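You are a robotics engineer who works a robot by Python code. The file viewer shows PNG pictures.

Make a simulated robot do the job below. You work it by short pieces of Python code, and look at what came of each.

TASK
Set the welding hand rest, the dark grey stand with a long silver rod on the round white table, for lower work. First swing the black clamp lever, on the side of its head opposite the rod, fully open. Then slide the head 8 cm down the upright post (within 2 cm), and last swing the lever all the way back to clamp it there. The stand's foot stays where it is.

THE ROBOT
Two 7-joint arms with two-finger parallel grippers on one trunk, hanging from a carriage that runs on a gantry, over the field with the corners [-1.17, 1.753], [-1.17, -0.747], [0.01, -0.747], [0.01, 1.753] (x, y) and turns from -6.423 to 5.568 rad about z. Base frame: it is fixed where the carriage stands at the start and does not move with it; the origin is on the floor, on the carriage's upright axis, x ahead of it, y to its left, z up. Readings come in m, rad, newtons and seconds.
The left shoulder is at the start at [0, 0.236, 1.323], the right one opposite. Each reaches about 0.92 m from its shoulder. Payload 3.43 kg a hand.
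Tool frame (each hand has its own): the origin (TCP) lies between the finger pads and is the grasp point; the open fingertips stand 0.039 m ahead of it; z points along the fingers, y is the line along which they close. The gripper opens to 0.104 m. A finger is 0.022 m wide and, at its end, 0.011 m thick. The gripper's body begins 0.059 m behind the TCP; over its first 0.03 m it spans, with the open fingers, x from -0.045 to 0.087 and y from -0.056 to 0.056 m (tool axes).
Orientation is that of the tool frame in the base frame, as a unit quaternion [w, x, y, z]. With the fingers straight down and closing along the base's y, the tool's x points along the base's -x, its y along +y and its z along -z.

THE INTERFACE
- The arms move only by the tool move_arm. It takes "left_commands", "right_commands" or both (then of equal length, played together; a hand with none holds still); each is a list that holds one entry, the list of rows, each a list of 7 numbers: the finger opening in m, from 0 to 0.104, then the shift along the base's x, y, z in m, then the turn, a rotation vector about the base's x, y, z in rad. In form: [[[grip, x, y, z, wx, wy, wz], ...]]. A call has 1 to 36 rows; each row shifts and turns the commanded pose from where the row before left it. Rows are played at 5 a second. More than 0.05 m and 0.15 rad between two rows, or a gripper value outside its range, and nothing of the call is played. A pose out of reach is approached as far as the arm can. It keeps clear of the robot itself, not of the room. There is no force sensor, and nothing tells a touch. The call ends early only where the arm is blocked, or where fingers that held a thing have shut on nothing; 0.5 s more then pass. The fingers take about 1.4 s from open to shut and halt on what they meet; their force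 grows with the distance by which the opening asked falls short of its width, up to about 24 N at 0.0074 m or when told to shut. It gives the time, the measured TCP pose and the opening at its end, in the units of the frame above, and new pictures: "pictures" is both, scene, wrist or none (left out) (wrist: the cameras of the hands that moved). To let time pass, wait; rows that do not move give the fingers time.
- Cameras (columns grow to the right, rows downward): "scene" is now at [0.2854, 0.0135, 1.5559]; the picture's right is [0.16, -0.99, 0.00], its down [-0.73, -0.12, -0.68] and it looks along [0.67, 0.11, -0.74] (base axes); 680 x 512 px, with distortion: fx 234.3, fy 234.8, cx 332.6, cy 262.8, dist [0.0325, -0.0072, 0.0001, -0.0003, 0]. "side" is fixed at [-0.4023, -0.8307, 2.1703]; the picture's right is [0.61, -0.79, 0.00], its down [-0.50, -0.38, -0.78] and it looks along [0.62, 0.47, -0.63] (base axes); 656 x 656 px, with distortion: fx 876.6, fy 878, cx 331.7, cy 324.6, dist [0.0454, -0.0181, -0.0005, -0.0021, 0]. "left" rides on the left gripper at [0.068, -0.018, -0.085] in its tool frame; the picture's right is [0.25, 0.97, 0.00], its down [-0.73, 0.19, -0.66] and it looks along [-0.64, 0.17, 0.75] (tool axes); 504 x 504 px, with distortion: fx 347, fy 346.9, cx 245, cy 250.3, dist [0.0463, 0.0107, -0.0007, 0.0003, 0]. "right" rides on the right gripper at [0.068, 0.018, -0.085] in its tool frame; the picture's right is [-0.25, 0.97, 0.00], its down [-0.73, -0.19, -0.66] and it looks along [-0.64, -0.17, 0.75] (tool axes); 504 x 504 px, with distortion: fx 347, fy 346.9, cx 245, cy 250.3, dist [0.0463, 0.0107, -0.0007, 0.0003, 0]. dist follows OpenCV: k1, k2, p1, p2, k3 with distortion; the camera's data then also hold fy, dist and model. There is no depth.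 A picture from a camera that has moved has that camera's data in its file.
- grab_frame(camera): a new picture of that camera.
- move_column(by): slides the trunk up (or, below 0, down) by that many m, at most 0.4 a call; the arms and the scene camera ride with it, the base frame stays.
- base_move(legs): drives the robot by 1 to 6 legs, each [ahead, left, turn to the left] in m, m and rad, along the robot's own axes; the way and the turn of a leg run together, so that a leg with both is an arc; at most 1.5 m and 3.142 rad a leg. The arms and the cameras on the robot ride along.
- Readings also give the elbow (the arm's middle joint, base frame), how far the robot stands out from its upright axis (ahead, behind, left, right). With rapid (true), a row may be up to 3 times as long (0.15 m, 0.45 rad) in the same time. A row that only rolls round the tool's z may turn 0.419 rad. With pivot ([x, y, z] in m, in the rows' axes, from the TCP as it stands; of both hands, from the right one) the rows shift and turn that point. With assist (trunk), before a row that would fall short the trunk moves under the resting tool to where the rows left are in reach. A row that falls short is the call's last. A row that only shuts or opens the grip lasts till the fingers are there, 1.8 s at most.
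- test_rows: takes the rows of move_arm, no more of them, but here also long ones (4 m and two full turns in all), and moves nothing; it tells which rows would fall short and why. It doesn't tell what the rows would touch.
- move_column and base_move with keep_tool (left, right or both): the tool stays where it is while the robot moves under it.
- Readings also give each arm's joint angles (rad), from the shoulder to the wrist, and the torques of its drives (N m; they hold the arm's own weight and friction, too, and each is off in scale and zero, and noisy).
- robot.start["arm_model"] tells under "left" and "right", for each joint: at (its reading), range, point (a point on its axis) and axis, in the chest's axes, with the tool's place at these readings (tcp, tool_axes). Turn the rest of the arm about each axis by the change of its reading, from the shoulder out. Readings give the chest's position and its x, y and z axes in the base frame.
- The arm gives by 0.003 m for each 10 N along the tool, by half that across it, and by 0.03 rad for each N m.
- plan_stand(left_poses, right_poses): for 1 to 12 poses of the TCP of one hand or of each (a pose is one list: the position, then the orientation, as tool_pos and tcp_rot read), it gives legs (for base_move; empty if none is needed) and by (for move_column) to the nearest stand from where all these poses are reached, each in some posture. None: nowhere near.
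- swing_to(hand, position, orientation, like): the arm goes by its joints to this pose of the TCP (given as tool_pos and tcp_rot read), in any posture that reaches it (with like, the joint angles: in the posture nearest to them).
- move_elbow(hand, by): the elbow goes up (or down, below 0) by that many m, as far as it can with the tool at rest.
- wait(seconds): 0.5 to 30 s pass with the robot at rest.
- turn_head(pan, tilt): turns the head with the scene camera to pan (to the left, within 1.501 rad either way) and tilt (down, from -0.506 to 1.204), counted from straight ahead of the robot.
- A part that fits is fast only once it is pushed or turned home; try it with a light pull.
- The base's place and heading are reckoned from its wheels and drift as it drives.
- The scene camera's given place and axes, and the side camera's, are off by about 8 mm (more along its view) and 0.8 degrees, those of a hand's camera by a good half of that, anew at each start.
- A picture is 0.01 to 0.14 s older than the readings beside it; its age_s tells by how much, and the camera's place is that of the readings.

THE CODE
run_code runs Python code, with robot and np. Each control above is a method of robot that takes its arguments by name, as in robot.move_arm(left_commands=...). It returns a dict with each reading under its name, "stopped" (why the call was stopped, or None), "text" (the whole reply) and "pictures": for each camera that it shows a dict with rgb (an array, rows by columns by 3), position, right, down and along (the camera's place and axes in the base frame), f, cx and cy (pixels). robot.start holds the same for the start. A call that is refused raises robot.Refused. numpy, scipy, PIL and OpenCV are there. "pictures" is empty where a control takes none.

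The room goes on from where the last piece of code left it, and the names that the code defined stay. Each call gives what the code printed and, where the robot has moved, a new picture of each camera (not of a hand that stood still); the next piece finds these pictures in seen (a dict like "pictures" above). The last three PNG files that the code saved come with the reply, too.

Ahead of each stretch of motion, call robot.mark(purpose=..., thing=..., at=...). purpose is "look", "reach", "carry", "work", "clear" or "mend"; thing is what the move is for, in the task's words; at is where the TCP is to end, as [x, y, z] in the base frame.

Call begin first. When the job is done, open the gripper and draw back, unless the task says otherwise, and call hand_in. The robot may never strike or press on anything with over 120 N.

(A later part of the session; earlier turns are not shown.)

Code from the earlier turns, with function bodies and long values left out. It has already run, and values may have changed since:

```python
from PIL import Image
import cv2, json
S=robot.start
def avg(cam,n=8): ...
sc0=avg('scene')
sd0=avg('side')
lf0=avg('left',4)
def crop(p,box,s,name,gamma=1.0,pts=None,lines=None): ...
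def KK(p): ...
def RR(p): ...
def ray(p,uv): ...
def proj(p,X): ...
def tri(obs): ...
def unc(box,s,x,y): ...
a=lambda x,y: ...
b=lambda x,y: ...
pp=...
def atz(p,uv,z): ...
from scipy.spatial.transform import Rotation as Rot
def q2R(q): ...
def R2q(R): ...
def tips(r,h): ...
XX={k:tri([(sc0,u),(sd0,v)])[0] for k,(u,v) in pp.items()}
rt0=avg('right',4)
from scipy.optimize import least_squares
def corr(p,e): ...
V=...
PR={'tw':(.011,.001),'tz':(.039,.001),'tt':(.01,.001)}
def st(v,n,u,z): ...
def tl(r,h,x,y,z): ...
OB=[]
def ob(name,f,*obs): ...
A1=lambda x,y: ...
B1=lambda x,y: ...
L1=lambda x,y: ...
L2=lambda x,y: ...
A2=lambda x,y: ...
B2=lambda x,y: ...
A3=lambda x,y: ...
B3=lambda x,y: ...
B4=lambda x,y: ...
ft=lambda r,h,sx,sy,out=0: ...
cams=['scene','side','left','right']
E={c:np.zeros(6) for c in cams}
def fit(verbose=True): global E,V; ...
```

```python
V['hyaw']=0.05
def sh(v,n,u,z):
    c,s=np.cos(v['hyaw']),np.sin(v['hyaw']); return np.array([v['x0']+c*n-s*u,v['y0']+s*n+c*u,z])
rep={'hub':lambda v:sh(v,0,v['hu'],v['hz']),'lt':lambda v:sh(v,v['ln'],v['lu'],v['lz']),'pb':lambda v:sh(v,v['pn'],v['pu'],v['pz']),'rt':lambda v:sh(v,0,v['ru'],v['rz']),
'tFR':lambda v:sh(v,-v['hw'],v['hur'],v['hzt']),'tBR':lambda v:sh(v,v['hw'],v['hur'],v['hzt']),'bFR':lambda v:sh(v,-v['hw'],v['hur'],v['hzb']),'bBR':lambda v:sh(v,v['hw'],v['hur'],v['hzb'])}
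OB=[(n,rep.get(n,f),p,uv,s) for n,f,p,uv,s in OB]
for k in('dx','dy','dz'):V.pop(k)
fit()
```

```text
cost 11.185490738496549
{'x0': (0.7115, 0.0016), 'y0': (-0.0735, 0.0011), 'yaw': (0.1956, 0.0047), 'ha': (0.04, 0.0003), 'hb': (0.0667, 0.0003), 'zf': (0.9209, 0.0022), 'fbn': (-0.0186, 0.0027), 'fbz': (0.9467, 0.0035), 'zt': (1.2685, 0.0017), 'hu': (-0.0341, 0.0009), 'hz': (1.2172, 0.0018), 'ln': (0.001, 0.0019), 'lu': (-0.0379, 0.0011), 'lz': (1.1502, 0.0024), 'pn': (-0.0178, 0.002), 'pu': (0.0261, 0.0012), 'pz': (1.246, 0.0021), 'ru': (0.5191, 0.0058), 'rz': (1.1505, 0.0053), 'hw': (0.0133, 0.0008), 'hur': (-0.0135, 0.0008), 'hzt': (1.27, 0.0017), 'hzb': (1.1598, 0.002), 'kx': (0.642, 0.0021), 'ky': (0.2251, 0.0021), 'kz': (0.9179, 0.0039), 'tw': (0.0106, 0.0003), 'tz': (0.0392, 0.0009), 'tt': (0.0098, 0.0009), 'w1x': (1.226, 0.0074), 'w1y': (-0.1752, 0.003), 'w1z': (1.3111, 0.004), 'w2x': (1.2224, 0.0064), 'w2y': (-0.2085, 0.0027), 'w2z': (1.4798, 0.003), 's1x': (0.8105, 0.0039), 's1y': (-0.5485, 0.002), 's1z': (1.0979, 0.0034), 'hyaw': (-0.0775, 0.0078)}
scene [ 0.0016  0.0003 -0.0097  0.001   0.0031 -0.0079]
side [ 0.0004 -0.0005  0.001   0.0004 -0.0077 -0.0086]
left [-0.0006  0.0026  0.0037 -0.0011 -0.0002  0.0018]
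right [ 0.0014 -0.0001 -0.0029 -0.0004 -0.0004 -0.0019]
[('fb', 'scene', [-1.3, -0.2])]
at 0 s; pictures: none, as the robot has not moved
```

```python
def C(p): return corr(p,E[p['name']])
def projN(p,X):
    c=(RR(p)@(X-p['position']).T).T
    return cv2.projectPoints(c,np.zeros(3),np.zeros(3),KK(p),np.array(p['dist']))[0][:,0]
def rect(p,n,ur,zr,res=.00025,gamma=.6):
    us=np.arange(ur[0],ur[1],-res);zs=np.arange(zr[0],zr[1],-res)
    U,Z=np.meshgrid(us,zs);c,s=np.cos(V['hyaw']),np.sin(V['hyaw'])
    X=np.stack([V['x0']+c*n-s*U,V['y0']+s*n+c*U,Z],-1).reshape(-1,3)
    uv=projN(C(p),X).reshape(*U.shape,2).astype(np.float32)
    im=cv2.remap((255*(p['rgb']/255.)**gamma).astype(np.uint8),uv[...,0],uv[...,1],cv2.INTER_CUBIC)
    for u in np.arange(-.1,.2,.02):
        x=int((ur[0]-u)/res);cv2.line(im,(x,0),(x,im.shape[0]),(255,255,0),1);cv2.putText(im,'%.2f'%u,(x+2,12),0,.4,(255,0,0))
    for z in np.arange(1.0,1.4,.02):
        y=int((zr[0]-z)/res);cv2.line(im,(0,y),(im.shape[1],y),(255,255,0),1);cv2.putText(im,'%.2f'%z,(2,y-2),0,.4,(255,0,0))
    return im
Image.fromarray(rect(sc0,-.0133,(.16,-.07),(1.30,1.13))).save('a.png')
Image.fromarray(rect(sd0,-.0133,(.16,-.07),(1.30,1.13))).save('b.png')
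AM=S['arm_model']
def fk(h,q,allp=False):
    m=AM[h];R=np.eye(3);t=np.zeros(3);pts=[];axs=[]
    for i in range(7):
        ax=np.array(m['axis'][i]);ax=ax/np.linalg.norm(ax);p=np.array(m['point'][i])
        pts.append(R@p+t);axs.append(R@ax)
        Ri=Rot.from_rotvec(ax*(q[i]-m['at'][i])).as_matrix()
        t=t+R@(p-Ri@p);R=R@Ri
    T=R@np.array(m['tcp'])+t;Rt=R@np.array(m['tool_axes']).T
    return (T,Rt,np.array(pts),np.array(axs)) if allp else (T,Rt)
for q3 in(-.3,-.1,0,.05,.2,.4):
    print(q3,[round(np.linalg.norm(np.diff(fk('left',[0,1.5,q3,q4,0,0,0],True)[2][[1,5]],axis=0)),4) for q4 in(.035,.15,.3,.5,.7)])
```

```text
-0.3 [np.float64(0.6965), np.float64(0.702), np.float64(0.7056), np.float64(0.7043), np.float64(0.696)]
-0.1 [np.float64(0.7009), np.float64(0.7044), np.float64(0.7054), np.float64(0.7006), np.float64(0.6889)]
0 [np.float64(0.7012), np.float64(0.7037), np.float64(0.7034), np.float64(0.697), np.float64(0.6836)]
0.05 [np.float64(0.7009), np.float64(0.7029), np.float64(0.702), np.float64(0.6947), np.float64(0.6804)]
0.2 [np.float64(0.6981), np.float64(0.6986), np.float64(0.6958), np.float64(0.686), np.float64(0.6694)]
0.4 [np.float64(0.6901), np.float64(0.6887), np.float64(0.6834), np.float64(0.6704), np.float64(0.6508)]
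at 0 s; pictures: a.png, b.png
```

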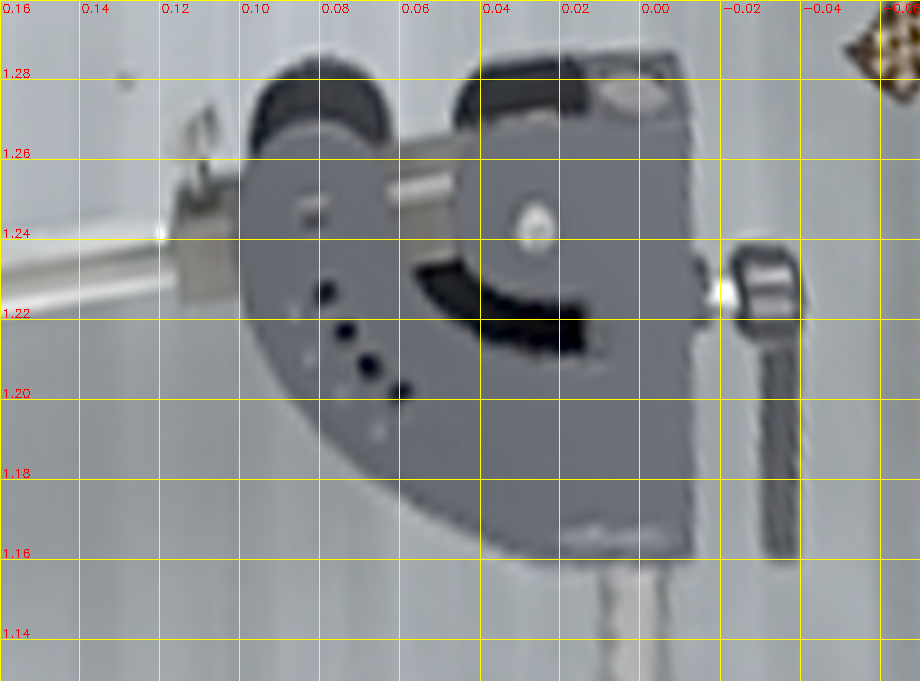

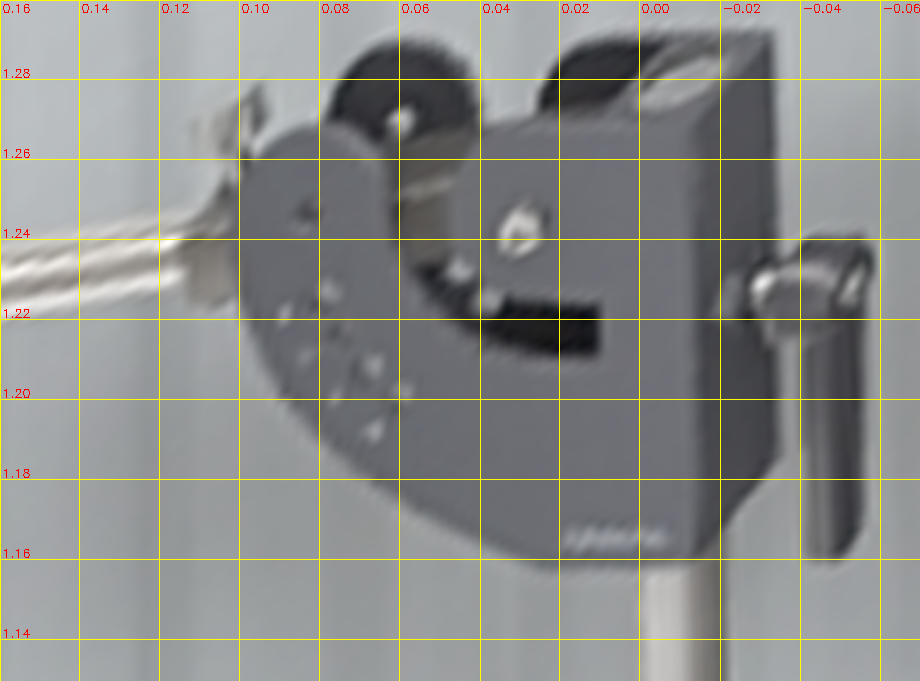

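```python
Z=np.array([0,0,1.])
def axes():
    c,s=np.cos(V['hyaw']),np.sin(V['hyaw']); return np.array([c,s,0]),np.array([-s,c,0])
def Lpose(back=0,dz=0,tilt=15):
    n,u=axes();t=np.radians(tilt)
    z=-Z*np.cos(t)-u*np.sin(t);y=n;x=np.cross(y,z)
    return sh(V,0,.076,V['hzt']-.030+dz)-z*back,np.array([x,y,z]).T
def Rpose(th,back=0,dz=0,phi=18,r=.05,dep=.045):
    n,u=axes();t=np.radians(th);f=np.radians(phi)
    d=-Z*np.cos(t)+n*np.sin(t);z=u*np.cos(f)+n*np.sin(f)
    y=np.cross(z,-d);y/=np.linalg.norm(y);x=np.cross(y,z)
    return sh(V,0,V['lu'],V['hz']+dz)+r*d-z*(dep+back),np.array([x,y,z]).T
def ik(h,q,T,R,base,H):
    Rb=Rot.from_rotvec([0,0,base[2]]).as_matrix();T=Rb.T@(T-np.array([base[0],base[1],H]));R=Rb.T@R
    rg=np.array(AM[h]['range']);q0=np.clip(np.array(q,float),rg[:,0]+1e-4,rg[:,1]-1e-4)
    def r(q):
        t,Rt=fk(h,q);return np.r_[(t-T),.2*Rot.from_matrix(Rt@R.T).as_rotvec(),.002*(q-q0)]
    o=least_squares(r,q0,bounds=(rg[:,0],rg[:,1]));return o.x,np.linalg.norm(o.fun[:6])
def interp(A,B,n):
    rv=Rot.from_matrix(B[1]@A[1].T).as_rotvec()
    return [(A[0]+(B[0]-A[0])*k/n,Rot.from_rotvec(rv*k/n).as_matrix()@A[1]) for k in range(1,n+1)]
def pose(r,h): return np.array(r[h+'_tool_pos']),q2R(r[h+'_tcp_rot'])
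base=(.008,-.11,-.2);H=1.323
Rb=Rot.from_rotvec([0,0,base[2]]).as_matrix()
def sim(h,A,seq):
    q=S[h+'_joint angles']
    for name,B,n in seq:
        em=0
        for T,R in interp(A,B,n):
            q,e=ik(h,q,T,R,base,H);em=max(em,e)
        pts=fk(h,q,True)[2]@Rb.T+[base[0],base[1],H]
        print(h,name,q.round(2),round(em,4),'elbow',pts[3].round(2),'wrist',pts[5].round(3),round(np.linalg.norm(pts[5]-pts[1]),3));A=B
sim('left',pose(S,'left'),[('pre',Lpose(.09),10),('grip',Lpose(),3),('low',Lpose(0,-.08),3)])
A=pose(S,'right');A=(Rb@A[0]+[base[0],base[1],0],Rb@A[1])
sim('right',A,[('pre',Rpose(0,.05),20),('grip',Rpose(0),2)]+[(t,Rpose(t),4) for t in(45,90,135,180,90,0,-90)]+[('low%d'%t,Rpose(t,0,-.08),4) for t in(0,90)])
tp=lambda P:list(map(float,P[0]))+list(map(float,R2q(P[1])))
print(robot.plan_stand(left_poses=[tp(Lpose()),tp(Lpose()),tp(Lpose(0,-.08)),tp(Lpose(0,-.08))],right_poses=[tp(Rpose(0)),tp(Rpose(90)),tp(Rpose(90,0,-.08)),tp(Rpose(0,0,-.08))])['text'])
```

```text
left pre [ 0.14  2.03 -0.31  0.16  2.51  2.39  0.73] 0.0349 elbow [0.35 0.1  1.46] wrist [0.723 0.081 1.534] 0.702
left grip [ 0.1   2.08 -0.45  0.03  2.7   2.07  0.91] 0.0059 elbow [0.35 0.09 1.45] wrist [0.73  0.057 1.448] 0.69
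left low [ 0.1   1.97 -0.45  0.03  2.77  1.94  0.95] 0.0127 elbow [0.37 0.09 1.41] wrist [0.74  0.056 1.368] 0.69
right pre [-0.06  1.51 -0.23  0.31  2.86  2.86  3.  ] 0.225 elbow [ 0.29 -0.39  1.3 ] wrist [ 0.659 -0.436  1.274] 0.706
right grip [-0.12  1.49 -0.23  0.37  2.86  2.86  3.  ] 0.2468 elbow [ 0.29 -0.37  1.3 ] wrist [ 0.664 -0.397  1.281] 0.706
right 45 [-0.16  1.33 -0.23  0.87  2.86  2.75  3.  ] 0.2394 elbow [ 0.28 -0.35  1.24] wrist [ 0.64  -0.368  1.356] 0.68
right 90 [-0.3   1.25 -0.23  1.19  2.86  2.15  3.  ] 0.2287 elbow [ 0.27 -0.31  1.22] wrist [ 0.593 -0.275  1.414] 0.642
right 135 [-0.42  1.03 -0.23  1.54  2.86  1.62  3.  ] 0.2008 elbow [ 0.24 -0.28  1.15] wrist [ 0.525 -0.213  1.389] 0.582
right 180 [-0.43  0.98 -0.23  1.67  2.86  1.71  2.24] 0.1815 elbow [ 0.23 -0.28  1.14] wrist [ 0.495 -0.219  1.4  ] 0.553
right 90 [-0.3   1.25 -0.23  1.19  2.86  2.15  3.  ] 0.2094 elbow [ 0.27 -0.31  1.22] wrist [ 0.593 -0.275  1.414] 0.642
right 0 [-0.12  1.49 -0.23  0.37  2.86  2.86  3.  ] 0.2468 elbow [ 0.29 -0.37  1.3 ] wrist [ 0.664 -0.397  1.281] 0.706
right -90 [-0.1   1.74 -0.45  0.03  2.86  2.86  3.  ] 0.4048 elbow [ 0.28 -0.37  1.34] wrist [ 0.638 -0.411  1.209] 0.69
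right low0 [-0.11  1.34 -0.23  0.47  2.86  2.86  3.  ] 0.3477 elbow [ 0.28 -0.37  1.25] wrist [ 0.655 -0.402  1.214] 0.704
right low90 [-0.32  1.15 -0.23  1.2   2.86  2.07  3.  ] 0.2409 elbow [ 0.26 -0.31  1.19] wrist [ 0.597 -0.267  1.35 ] 0.641
legs: None
by: None
at 0 s; pictures: scene, side
```

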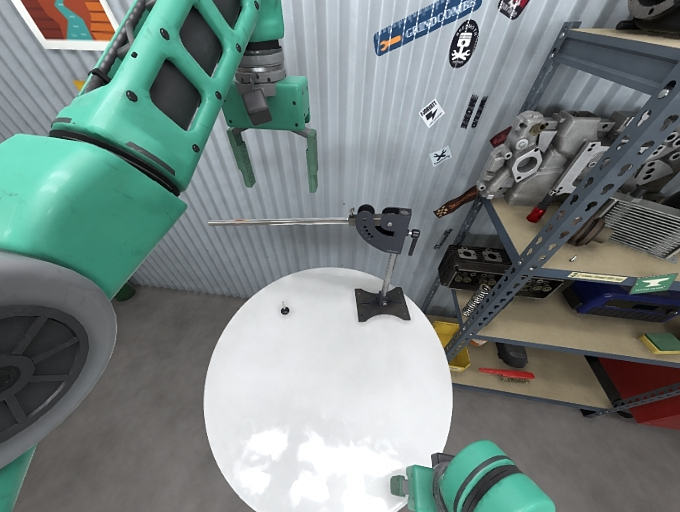

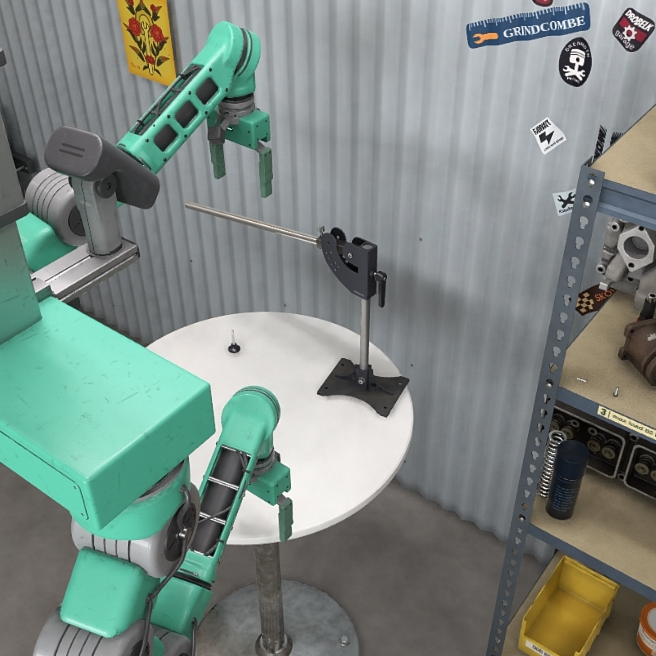

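```python
rng=np.random.default_rng(0)
def ik(h,q,T,R,base,H):
    Rb=Rot.from_rotvec([0,0,base[2]]).as_matrix();T=Rb.T@(T-np.array([base[0],base[1],H]));R=Rb.T@R
    rg=np.array(AM[h]['range']);q0=np.clip(np.array(q,float),rg[:,0]+1e-4,rg[:,1]-1e-4)
    def r(q):
        t,Rt=fk(h,q);return np.r_[(t-T),.2*Rot.from_matrix(Rt@R.T).as_rotvec(),.0005*(q-q0),.05*(q[2]-(.635*q[3]-.04))]
    o=least_squares(r,q0,bounds=(rg[:,0],rg[:,1]),max_nfev=60);return o.x,np.linalg.norm(o.fun[:6])
def allik(h,P,base,H,n=14):
    out=[]
    for i in range(n):
        q,e=ik(h,np.r_[0,1.2,.2,.4,rng.uniform(-2.8,2.8,3)],*P,base,H)
        if e<1e-3 and not any(np.abs(q-o).max()<.2 for o in out): out.append(q)
    return out
for t in(0,45,90,135,180,-90): print(t,[q.round(2).tolist() for q in allik('right',Rpose(t),base,H)])
print('L',[q.round(2).tolist() for q in allik('left',Lpose(),base,H)])
print(robot.plan_stand(left_poses=[tp(Lpose()),tp(Lpose(0,-.08))])['text'])
print(robot.plan_stand(right_poses=[tp(Rpose(0)),tp(Rpose(90))])['text'])
print(robot.plan_stand(left_poses=[tp(Lpose())],right_poses=[tp(Rpose(0))])['text'])
```

```text
0 [[-0.18, 0.74, 0.34, 0.6, 1.93, -1.42, 2.1], [-0.18, 0.74, 0.34, 0.6, -2.02, 1.42, -1.85]]
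45 [[-0.18, 1.09, 0.15, 0.3, 1.99, -1.42, 1.18], [-0.18, 1.09, 0.15, 0.3, -1.96, 1.42, -2.77]]
90 []
135 [[-0.18, 1.05, 0.24, 0.44, 1.92, -1.42, -0.24], [-0.18, 1.05, 0.24, 0.44, -2.04, 1.42, 2.09]]
180 [[-0.18, 0.79, 0.4, 0.7, 1.86, -1.44, -0.82], [-0.18, 0.79, 0.4, 0.7, -2.11, 1.44, 1.5]]
-90 [[-0.19, 0.48, 0.53, 0.9, 1.85, -1.44, -2.36], [-0.19, 0.48, 0.53, 0.9, -2.12, 1.44, -0.04]]
L [[0.11, 1.28, 0.27, 0.49, 2.27, 2.72, 0.55], [0.11, 1.28, 0.27, 0.49, 1.46, -2.72, -0.26]]
legs: [[0.0, 0.0, -1.047]]
by: 0.1
legs: [[0.0, 0.0, 0.524]]
by: 0.0
legs: None
by: None
at 0 s; pictures: scene, side
```

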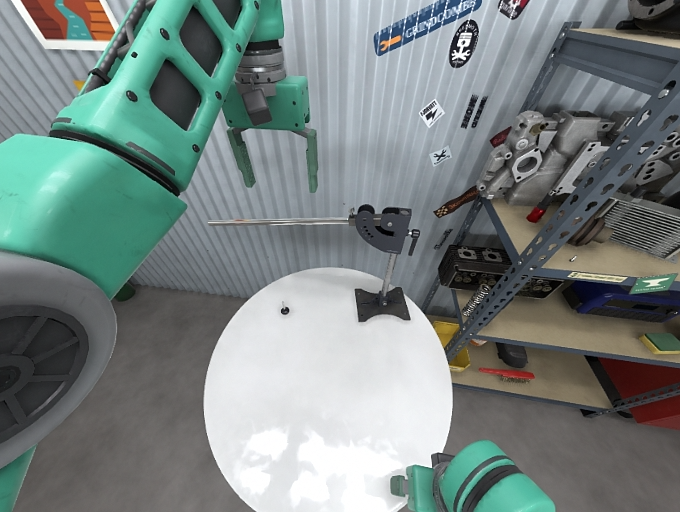

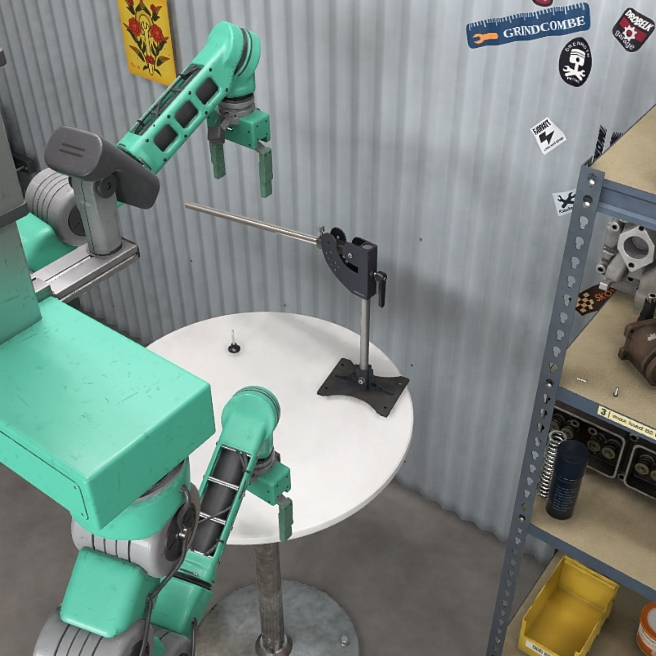

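```python
def Rpose(th,back=0,dz=0,r=.045,dep=.045,wn=-.07,dh=0):
    n,u=axes();t=np.radians(th)
    d=-Z*np.cos(t)+n*np.sin(t)
    hub=sh(V,0,V['lu'],V['hz']+dz)+dh;P=hub+r*d
    z=P-(hub+wn*n-.245*u);z/=np.linalg.norm(z)
    y=np.cross(z,-d);y/=np.linalg.norm(y);x=np.cross(y,z)
    return P-z*(dep+back),np.array([x,y,z]).T
def rel(P,base,dH=0):
    Rb=Rot.from_rotvec([0,0,base[2]]).as_matrix();return Rb.T@(P[0]-[base[0],base[1],dH]),Rb.T@P[1]
def rows(A,Ps,g):
    out=[];g=np.broadcast_to(g,len(Ps))
    for B,gg in zip(Ps,g):
        out.append([float(gg),*map(float,B[0]-A[0]),*map(float,Rot.from_matrix(B[1]@A[1].T).as_rotvec())]);A=B
    return out
for base in[(.008,-.12,-.2),(.008,-.14,-.24)]:
    print(base)
    print(' L',robot.plan_stand(left_poses=[tp(rel(Lpose(b,d),base)) for b,d in((0,0),(0,-.08),(.05,0))])['text'])
    print(' R',robot.plan_stand(right_poses=[tp(rel(Rpose(t,0,d),base)) for t in(0,90,180) for d in(0,-.08)])['text'])
    A=pose(S,'left')
    print(robot.test_rows(left_commands=[rows(A,[rel(Lpose(b,d),base) for b,d in((.07,0),(0,0),(0,-.08))],.1)])['text'])
    print(robot.test_rows(left_commands=[rows(A,[rel(Lpose(b,d),base) for b,d in((0,0),(0,-.08))],.1)])['text'])
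    print(robot.test_rows(right_commands=[rows(pose(S,'right'),[rel(Rpose(90,0,-.08),base)],.1)])['text'])
```

```text
(0.008, -0.12, -0.2)
 L legs: [[0.0, 0.0, -0.524]]
by: 0.1
 R legs: [[0.0, 0.0, 0.524]]
by: 0.0
every row is in reach
every row is in reach
right hand would fall short: row 1 (row 1: joint 5 at its end (1 is at the shoulder); short by 0.302 m and 0.925 rad; another posture of the arm reaches the last pose; with assist the robot looks for a place from which the rows are in reach)
(0.008, -0.14, -0.24)
 L legs: [[0.0, 0.0, -0.524]]
by: 0.1
 R legs: [[0.0, 0.0, 0.524]]
by: -0.1
every row is in reach
every row is in reach
right hand would fall short: row 1 (row 1: joint 5 at its end (1 is at the shoulder); short by 0.315 m and 0.942 rad; another posture of the arm reaches the last pose; with assist the robot looks for a place from which the rows are in reach)
at 0 s; pictures: scene, side
```

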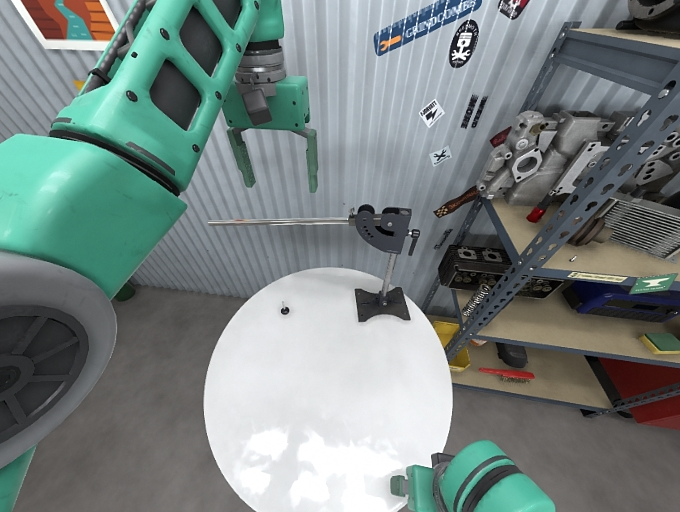

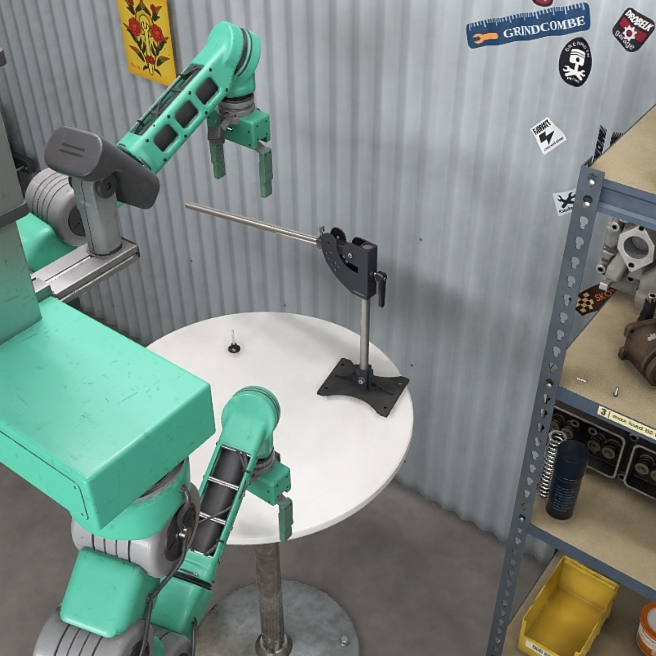

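```python
base=(.008,-.12,-.2)
for ex in(.01,.02,.03):
    f=lambda P:rel((P[0]+[ex,0,0],P[1]),base)
    print(ex,robot.test_rows(left_commands=[rows(pose(S,'left'),[f(Lpose(b,d)) for b,d in((.07,0),(0,0),(0,-.08))],.1)])['text'])
    print(ex,robot.test_rows(right_commands=[rows(pose(S,'right'),[f(Rpose(90,0,-.08))],.1)])['text'][90:])
edge=[(204,400),(215,350),(260,290),(325,267),(425,315),(452,400),(435,470),(225,485)]
pts=np.array([atz(C(sc0),e,.908) for e in edge])
o=least_squares(lambda x:np.hypot(pts[:,0]-x[0],pts[:,1]-x[1])-x[2],[.5,.1,.3]);print('table',o.x,o.fun.round(3))
print('shelf post',atz(C(sc0),(516,263),1.095),atz(C(sc0),(540,268),1.095))
Rb=Rot.from_rotvec([0,0,base[2]]).as_matrix();b3=np.array([base[0],base[1],H])
for T in([.45,-.17,1.15],[.52,-.18,1.17],[.58,-.19,1.18]):
    q1,e=ik('right',[-.18,0,.8,1.3,1.9,-1.42,2.1],np.array(T),Rpose(0)[1],base,H);print(T,q1.round(2),e)
    q0=np.array(S['right_joint angles'])
    print([ (Rb@fk('right',q0+(q1-q0)*s)[0]+b3).round(2).tolist() for s in np.linspace(0,1,11)])
```

```text
0.01 every row is in reach
0.01 t by 0.309 m and 0.942 rad; another posture of the arm reaches the last pose; with assist the robot looks for a place from which the rows are in reach)
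0.02 left hand would fall short: row 1 (row 1: the arm is stretched; short by 0.017 m and 0.157 rad; another posture of the arm reaches the last pose; with assist the robot looks for a place from which the rows are in reach)
0.02 t by 0.314 m and 0.942 rad; the last pose is in reach with the trunk moved by -0.05 m; with assist the robot looks for a place from which the rows are in reach)
0.03 left hand would fall short: row 1, 2 (row 1: the arm is stretched; short by 0.038 m and 0.349 rad; another posture of the arm reaches the last pose; with assist the robot looks for a place from which the rows are in reach)
0.03 t by 0.32 m and 0.942 rad; the last pose is in reach with the trunk moved by -0.05 m; with assist the robot looks for a place from which the rows are in reach)
table [0.52913719 0.06606461 0.32373505] [-0.002 -0.004  0.001  0.002  0.001 -0.002  0.     0.004]
shelf post [ 0.77321809 -0.40018308  1.095     ] [ 0.76335541 -0.45316286  1.095     ]
[0.45, -0.17, 1.15] [-0.16 -0.35  0.9   1.48  1.76 -1.64  2.58] 1.2920534174408108e-06
[[0.26, -0.33, 1.0], [0.31, -0.41, 1.01], [0.36, -0.46, 1.05], [0.42, -0.49, 1.12], [0.47, -0.48, 1.18], [0.5, -0.44, 1.24], [0.52, -0.38, 1.28], [0.52, -0.3, 1.29], [0.51, -0.23, 1.27], [0.48, -0.19, 1.22], [0.45, -0.17, 1.15]]
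[0.52, -0.18, 1.17] [-0.14 -0.03  0.78  1.29  1.78 -1.66  2.6 ] 1.244375759202066e-06
[[0.26, -0.33, 1.0], [0.31, -0.41, 1.01], [0.38, -0.47, 1.05], [0.44, -0.49, 1.11], [0.49, -0.48, 1.18], [0.54, -0.44, 1.24], [0.56, -0.38, 1.29], [0.57, -0.31, 1.3], [0.56, -0.24, 1.28], [0.54, -0.19, 1.23], [0.52, -0.18, 1.17]]
[0.58, -0.19, 1.18] [-0.13  0.24  0.66  1.1   1.79 -1.66  2.55] 1.3895817647685159e-06
[[0.26, -0.33, 1.0], [0.32, -0.41, 1.01], [0.39, -0.47, 1.04], [0.46, -0.49, 1.1], [0.52, -0.49, 1.17], [0.57, -0.45, 1.23], [0.6, -0.38, 1.27], [0.62, -0.31, 1.29], [0.62, -0.25, 1.27], [0.6, -0.2, 1.23], [0.58, -0.19, 1.18]]
at 0 s; pictures: scene, side
```

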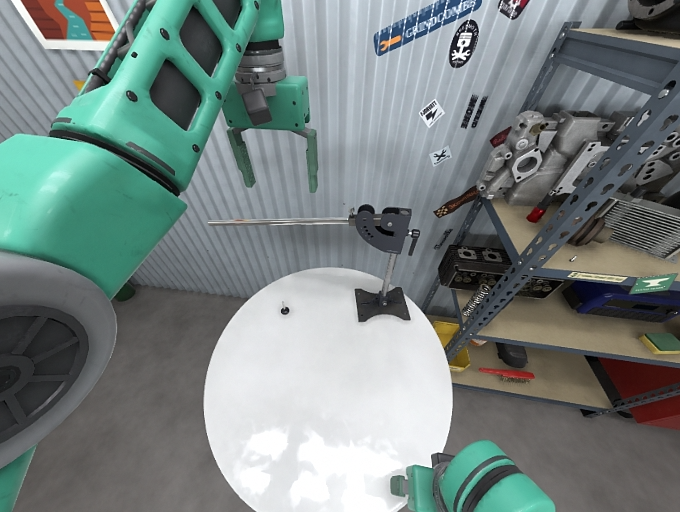

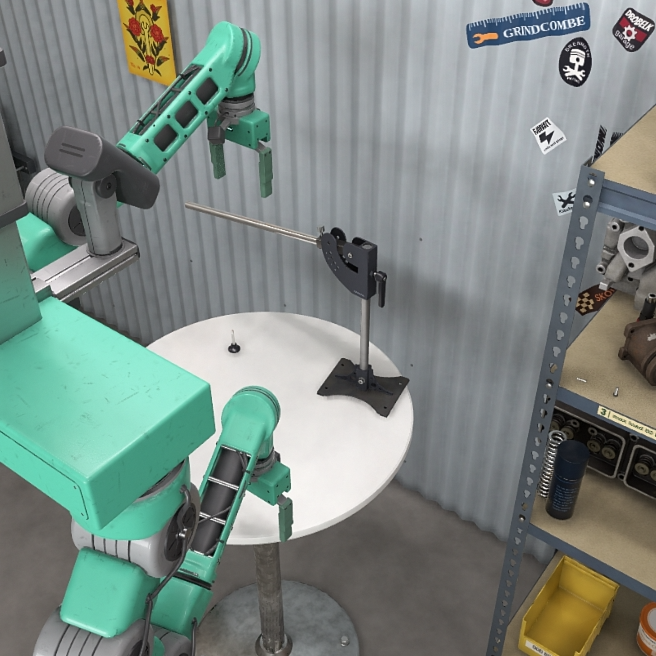

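```python
robot.mark(purpose='reach',thing='head of the welding hand rest',at=[float(x) for x in Lpose()[0]])
r=robot.base_move(legs=[[0.0205,-0.1185,-0.22]])
print(r['text'])
r1=r
```

```text
time: 1.6
left_tool_pos: [0.6656, -0.1036, 1.3895]
left_tcp_rot: [0.001, 0.108, 0.994, 0.0]
left_gripper_width: 0.1039
left_joint angles: [-0.12, 1.861, 0.052, 0.147, 1.847, 2.861, 1.967]
left_joint torques: [2.44, 16.85, 10.17, 5.88, 0.07, 0.44, 0.18]
left_elbow: [0.3332, 0.0121, 1.4595]
right_tool_pos: [0.2574, -0.3328, 0.9991]
right_tcp_rot: [0.0, 0.109, 0.994, 0.001]
right_gripper_width: 0.1037
right_joint angles: [-0.272, -0.867, 1.112, 1.815, 1.847, 2.861, 2.119]
right_joint torques: [0.06, 4.56, 11.29, 8.9, -0.1, 0.05, 0.0]
right_elbow: [-0.0939, -0.3514, 1.0705]
trunk travel left (down, up): [-0.336, 0.304]
robot x, y, heading: [0.0101, -0.1185, -0.216]
stands out: [0.7, 0.204, 0.315, 0.339]
chest position: [0.0061, -0.119, 1.3227]
chest axes: [[0.9764, -0.2161, -0.0001], [0.2161, 0.9764, 0.0001], [0.0001, -0.0001, 1.0]]
head pan, tilt: [0.157, 0.827]
at 2 s; pictures: scene, right, left, side
```

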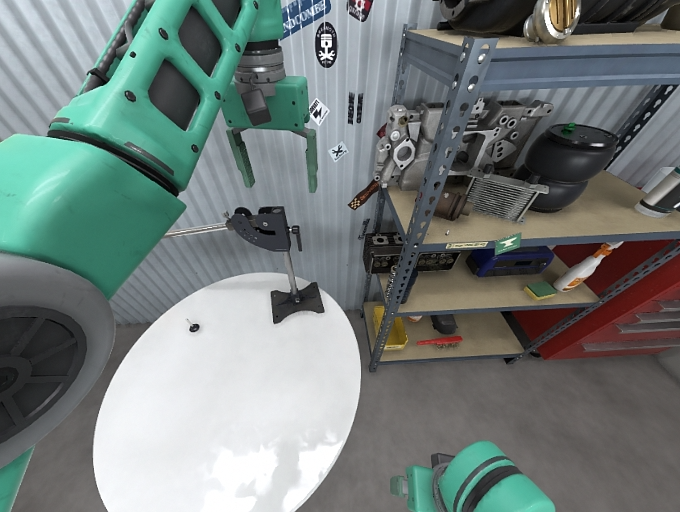

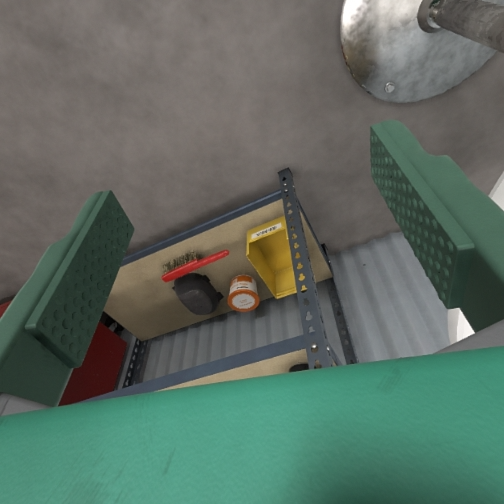

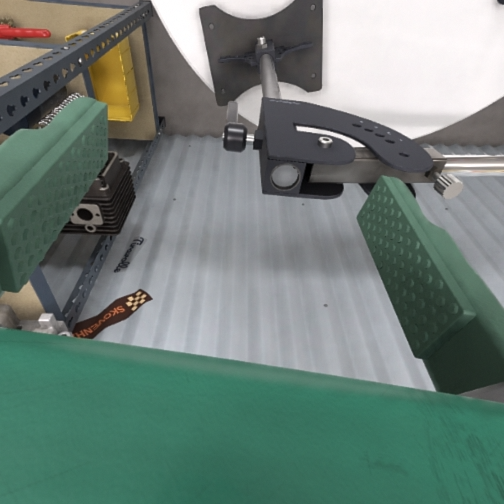

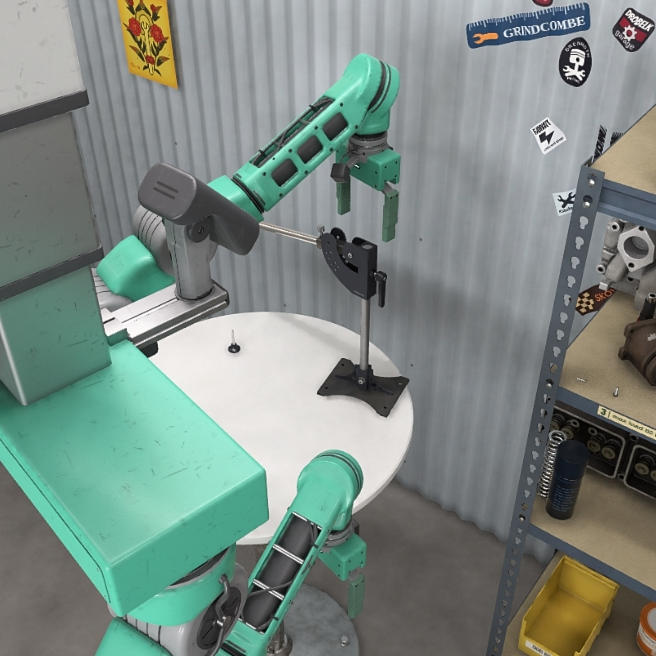

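```python
def av(cam,n=5):
    p=avg(cam,n);p['name']=cam;return p
sc1,sd1,lf1=av('scene'),av('side'),av('left')
F={n:f for n,f,p,uv,s in OB}
mp=lambda:[F[k](V) for k in('hBL','hBR','hFL','hFR','fb','pt','hub','lt','pb','tFR','tBR','bFR','bBR')]
crop(C(lf1),(190,0,370,210),5,'a.png',.6,mp())
crop(C(sc1),(215,195,335,330),8,'b.png',.6,mp())
crop(C(sd1),(315,170,415,320),7,'c.png',.6,mp()+tips(r1,'left'))
```

```text
at 2 s; pictures: a.png, b.png, c.png
```

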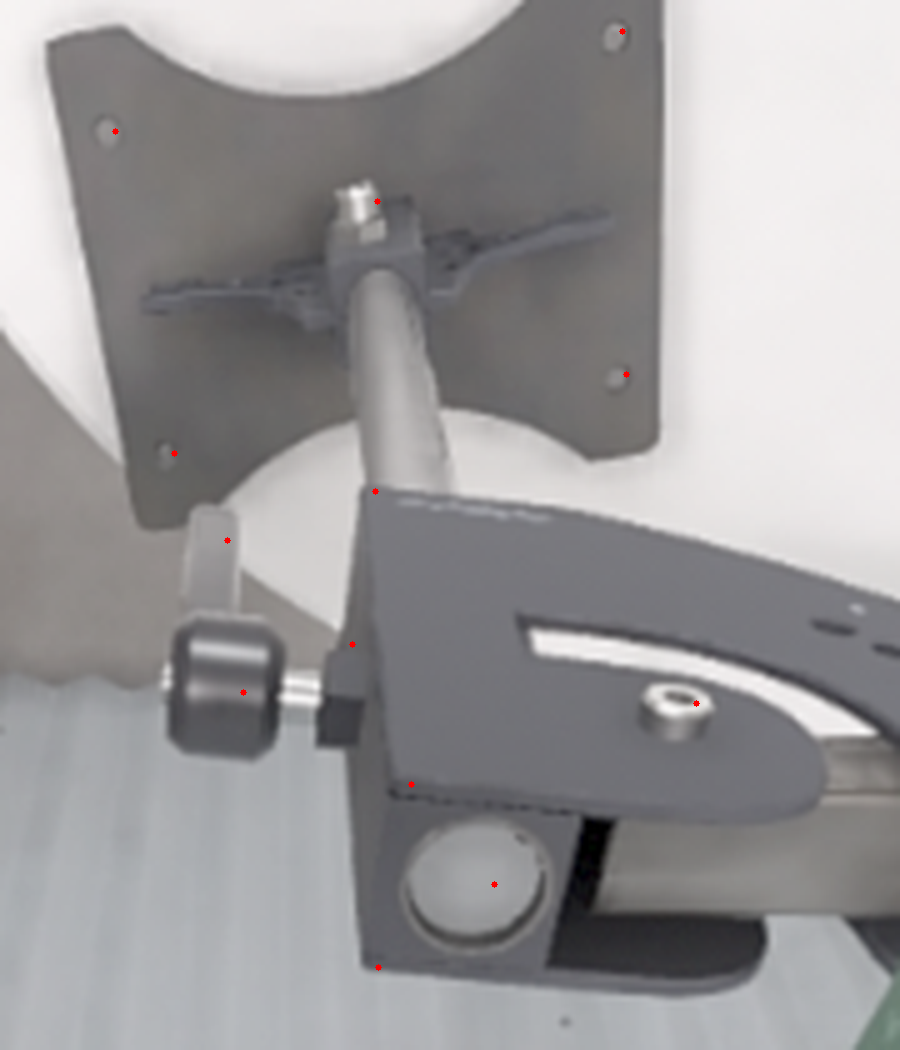

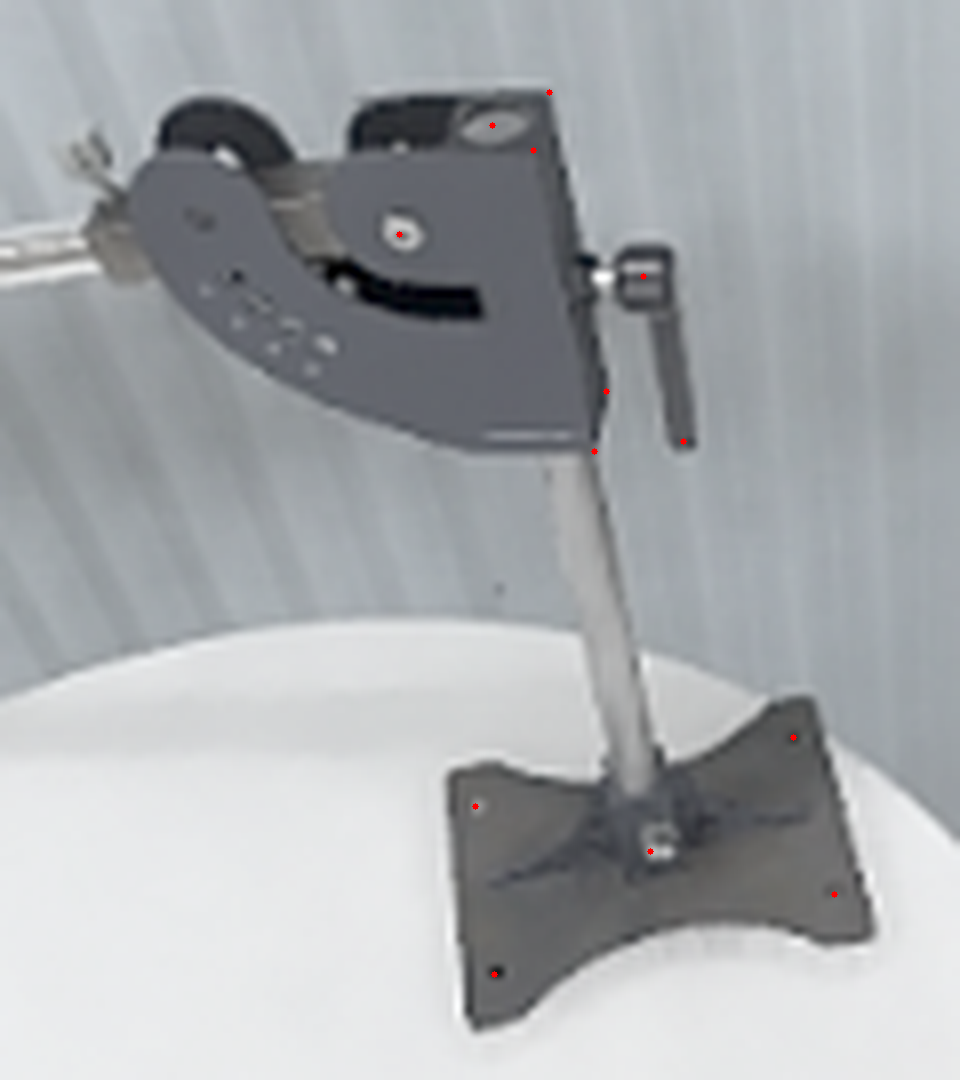

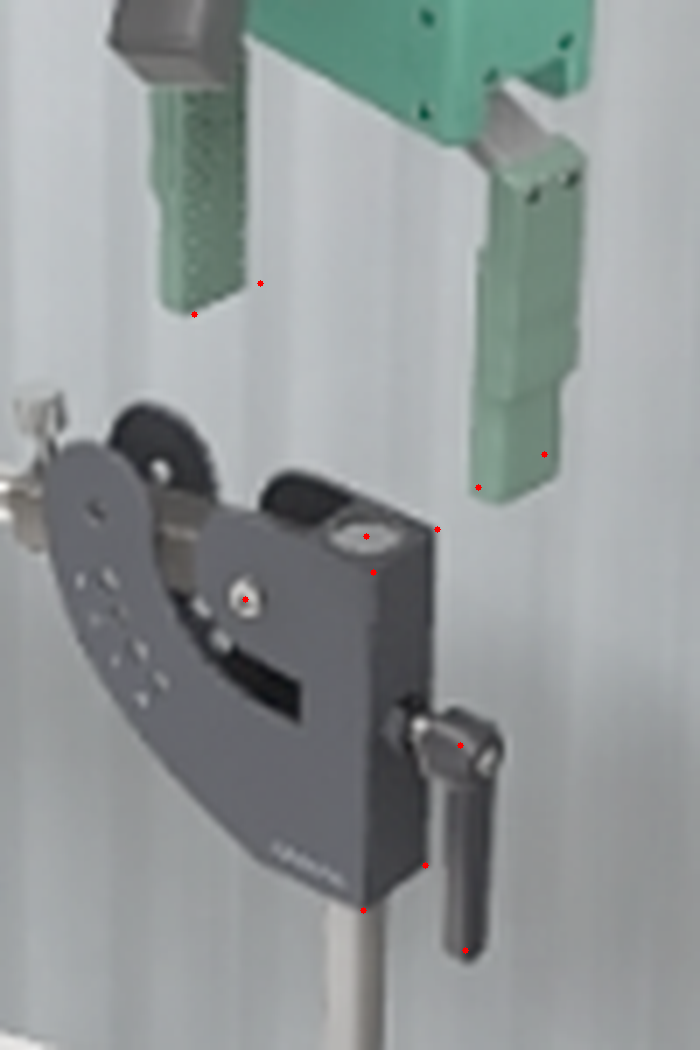

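```python
V.update(ddx=0.,ddy=0.,ddz=0.,fbu=0.);PR.update(ddx=(0,.002),ddy=(0,.002),ddz=(0,.001))
dd=lambda v:np.array([v['ddx'],v['ddy'],v['ddz']])
F['fb']=lambda v:st(v,v['fbn'],v['fbu'],v['fbz'])
new=[]
for n,f,p,uv,s in OB:
    f=F[n];fing=n[0] in 'LR' and n[1] in '+-'
    if p is not sd0 and not fing: f=(lambda f:lambda v:f(v)+dd(v))(f)
    if p is sd0 and fing: f=(lambda f:lambda v:f(v)-dd(v))(f)
    new.append((n,f,p,uv,s))
OB=new
l=lambda x,y:unc((190,0),5,x,y);s_=lambda x,y:unc((215,195),8,x,y);d_=lambda x,y:unc((315,170),7,x,y)
for k,pl,ps in[('hFR',(107,131),(838,890)),('hFL',(615,37),(497,972)),('hBL',(618,377),(478,805)),('hBR',(166,455),(795,735)),('pt',(476,876),(492,125)),('hub',(224,687),(645,277)),('lt',(213,530),(684,441)),('pb',(679,697),(402,234)),('tFR',(391,783),(536,151)),('tBR',(362,968),(551,90)),('bFR',(364,486),(597,451)),('bBR',(343,643),(608,390))]:
    ob(k,F[k],(lf1,l(*pl),.6 if k!='lt' else 1.5),(sc1,s_(*ps),.5))
ob('L+n',ft(r1,'left',1,1),(sd1,d_(186,315),.7));ob('L+f',ft(r1,'left',-1,1),(sd1,d_(246,289),.7));ob('L-n',ft(r1,'left',1,-1),(sd1,d_(472,490),.7));ob('L-fo',ft(r1,'left',-1,-1,1),(sd1,d_(559,476),.7))
fit()
print(Lpose()[0],Rpose(0)[0])
```

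```text
cost 18.251616887042907
{'x0': (0.7103, 0.0008), 'y0': (-0.0759, 0.0006), 'yaw': (0.1926, 0.0035), 'ha': (0.0399, 0.0003), 'hb': (0.0667, 0.0002), 'zf': (0.9222, 0.0018), 'fbn': (-0.0219, 0.0022), 'fbz': (0.9519, 0.003), 'zt': (1.2692, 0.0014), 'hu': (-0.0343, 0.0005), 'hz': (1.2181, 0.0015), 'ln': (0.0, 0.0013), 'lu': (-0.038, 0.0007), 'lz': (1.1521, 0.002), 'pn': (-0.0181, 0.0008), 'pu': (0.0259, 0.0006), 'pz': (1.2475, 0.0016), 'ru': (0.5164, 0.0046), 'rz': (1.1535, 0.0044), 'hw': (0.0134, 0.0002), 'hur': (-0.0132, 0.0004), 'hzt': (1.2716, 0.0014), 'hzb': (1.1607, 0.0015), 'kx': (0.6408, 0.0017), 'ky': (0.2223, 0.0017), 'kz': (0.9194, 0.0036), 'tw': (0.0105, 0.0003), 'tz': (0.0394, 0.001), 'tt': (0.0096, 0.0008), 'w1x': (1.2239, 0.0066), 'w1y': (-0.1784, 0.0026), 'w1z': (1.3118, 0.0036), 'w2x': (1.2209, 0.0055), 'w2y': (-0.2115, 0.0023), 'w2z': (1.4801, 0.0027), 's1x': (0.8087, 0.0031), 's1y': (-0.5508, 0.0017), 's1z': (1.0993, 0.0029), 'hyaw': (-0.0754, 0.0061), 'ddx': (-0.0003, 0.0008), 'ddy': (0.0015, 0.0006), 'ddz': (-0.0003, 0.0007), 'fbu': (-0.003, 0.001)}
scene [ 0.0018 -0.0003 -0.0103  0.0025  0.0016 -0.0092]
side [ 0.0023 -0.0022 -0.0005  0.0017 -0.0074 -0.0095]
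left [-0.0003  0.0034  0.0035 -0.0046  0.0006  0.0033]
right [ 0.0014 -0.0002 -0.0027 -0.0004 -0.0003 -0.0019]
[]
[ 7.15993326e-01 -1.41869375e-04  1.24162310e+00] [ 0.6920558  -0.15540738  1.18088348]
at 2 s; pictures: none, as the robot has not moved
```

```python
base=(.0061,-.119,-.2178)
T=np.array([.55,-.205,1.18]);q1,e=ik('right',[-.18,0,.8,1.3,1.9,-1.42,2.1],T,Rpose(0)[1],base,H);print(q1.round(2),e)
for t,d in((0,0),(45,0),(90,0),(180,0),(-20,0),(90,-.08),(0,-.08)):
    print(t,d,*[np.round(x,3) for x in ik('right',[-.18,.7,.3,.6,1.9,-1.42,2.1-np.radians(t)],*Rpose(t,0,d),base,H)])
robot.mark(purpose='reach',thing='black clamp lever',at=[float(x) for x in Rpose(0)[0]])
r=robot.swing_to(hand='right',position=[float(x) for x in T],orientation=[float(x) for x in R2q(Rpose(0)[1])],like=[float(x) for x in q1])
print(r['text'])
n_,u_=axes()
A=pose(r,'left');G=Lpose()
def bez(ps,s):
    ps=[np.array(p) for p in ps]
    while len(ps)>1: ps=[a*(1-s)+b*s for a,b in zip(ps,ps[1:])]
    return ps[0]
N=18
Rs=[x[1] for x in interp(A,G,12)]+[G[1]]*6
Lp=[(bez([A[0],Lpose(.135)[0]-.03*n_-.02*u_,Lpose(.11)[0]-.005*n_,G[0]],k/N),Rs[k-1]) for k in range(1,N+1)]
gl=[.104]*11+list(np.linspace(.095,.046,7))
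for (T_,R_),g in zip(Lp,gl):
    o=sh(V,0,0,0);print([np.round([(p-o)@n_,(p-o)@u_,p[2]],3).tolist() for p in(T_+R_@[0,s*g/2,.045] for s in(-1,1))])
Rp=interp(pose(r,'right'),Rpose(0,.045),N)
lr=rows(A,Lp,gl);rr=rows(pose(r,'right'),Rp,np.linspace(.1,.034,N))
print(robot.test_rows(left_commands=[lr],right_commands=[rr])['text'])
```

```text
[-0.11  0.15  0.71  1.18  1.82 -1.71  2.59] 1.4130997973173948e-06
0 0 [-0.211  0.86   0.318  0.565  1.766 -1.504  2.249] 0.0
45 0 [-0.223  0.889  0.3    0.536  1.735 -1.329  1.403] 0.0
90 0 [-0.227  0.907  0.291  0.521  1.828 -1.239  0.514] 0.0
180 0 [-0.211  0.861  0.318  0.564  2.101 -1.424 -1.045] 0.0
-20 0 [-0.205  0.852  0.324  0.573  1.819 -1.583  2.61 ] 0.0
90 -0.08 [-0.227  0.969  0.184  0.353  1.949 -1.233  0.265] 0.0
0 -0.08 [-0.211  0.897  0.227  0.42   1.812 -1.451  2.022] 0.0
time: 8.1
left_tool_pos: [0.6659, -0.1035, 1.3885]
left_tcp_rot: [0.001, 0.108, 0.994, 0.0]
left_gripper_width: 0.1039
left_joint angles: [-0.12, 1.899, -0.009, 0.171, 1.841, 2.866, 1.962]
left_joint torques: [2.45, 17.24, 10.27, 5.33, 0.08, 0.41, 0.14]
left_elbow: [0.3338, 0.0138, 1.4578]
right_tool_pos: [0.5493, -0.2048, 1.1804]
right_tcp_rot: [-0.366, 0.628, 0.437, 0.53]
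right_gripper_width: 0.1037
right_joint angles: [-0.117, 0.11, 0.791, 1.115, 1.822, -1.702, 2.573]
right_joint torques: [0.74, 18.42, 14.66, 9.51, 1.04, 0.92, -0.08]
right_elbow: [0.1234, -0.367, 1.0889]
trunk travel left (down, up): [-0.336, 0.304]
robot x, y, heading: [0.0101, -0.119, -0.216]
stands out: [0.7, 0.094, 0.315, 0.315]
chest position: [0.0048, -0.1203, 1.3197]
chest axes: [[0.9763, -0.2163, 0.0001], [0.2163, 0.9763, 0.0], [-0.0001, 0.0, 1.0]]
head pan, tilt: [0.157, 0.827]
[[-0.053, -0.063, 1.341], [-0.026, 0.038, 1.34]]
[[-0.056, -0.044, 1.339], [-0.017, 0.052, 1.336]]
[[-0.058, -0.027, 1.336], [-0.009, 0.064, 1.333]]
[[-0.061, -0.011, 1.333], [-0.0, 0.074, 1.329]]
[[-0.062, 0.004, 1.329], [0.007, 0.081, 1.324]]
[[-0.064, 0.017, 1.325], [0.015, 0.085, 1.32]]
[[-0.065, 0.03, 1.319], [0.021, 0.088, 1.315]]
[[-0.065, 0.041, 1.313], [0.027, 0.089, 1.309]]
[[-0.065, 0.052, 1.307], [0.032, 0.088, 1.303]]
[[-0.065, 0.061, 1.299], [0.036, 0.086, 1.296]]
[[-0.064, 0.069, 1.29], [0.039, 0.082, 1.288]]
[[-0.058, 0.076, 1.28], [0.037, 0.076, 1.28]]
[[-0.052, 0.077, 1.269], [0.035, 0.077, 1.269]]
[[-0.045, 0.076, 1.258], [0.033, 0.076, 1.258]]
[[-0.039, 0.075, 1.245], [0.031, 0.075, 1.245]]
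[[-0.034, 0.072, 1.231], [0.029, 0.072, 1.231]]
[[-0.028, 0.069, 1.215], [0.026, 0.069, 1.215]]
[[-0.023, 0.064, 1.198], [0.023, 0.064, 1.198]]
every row is in reach
at 8 s; pictures: scene, right, side
```

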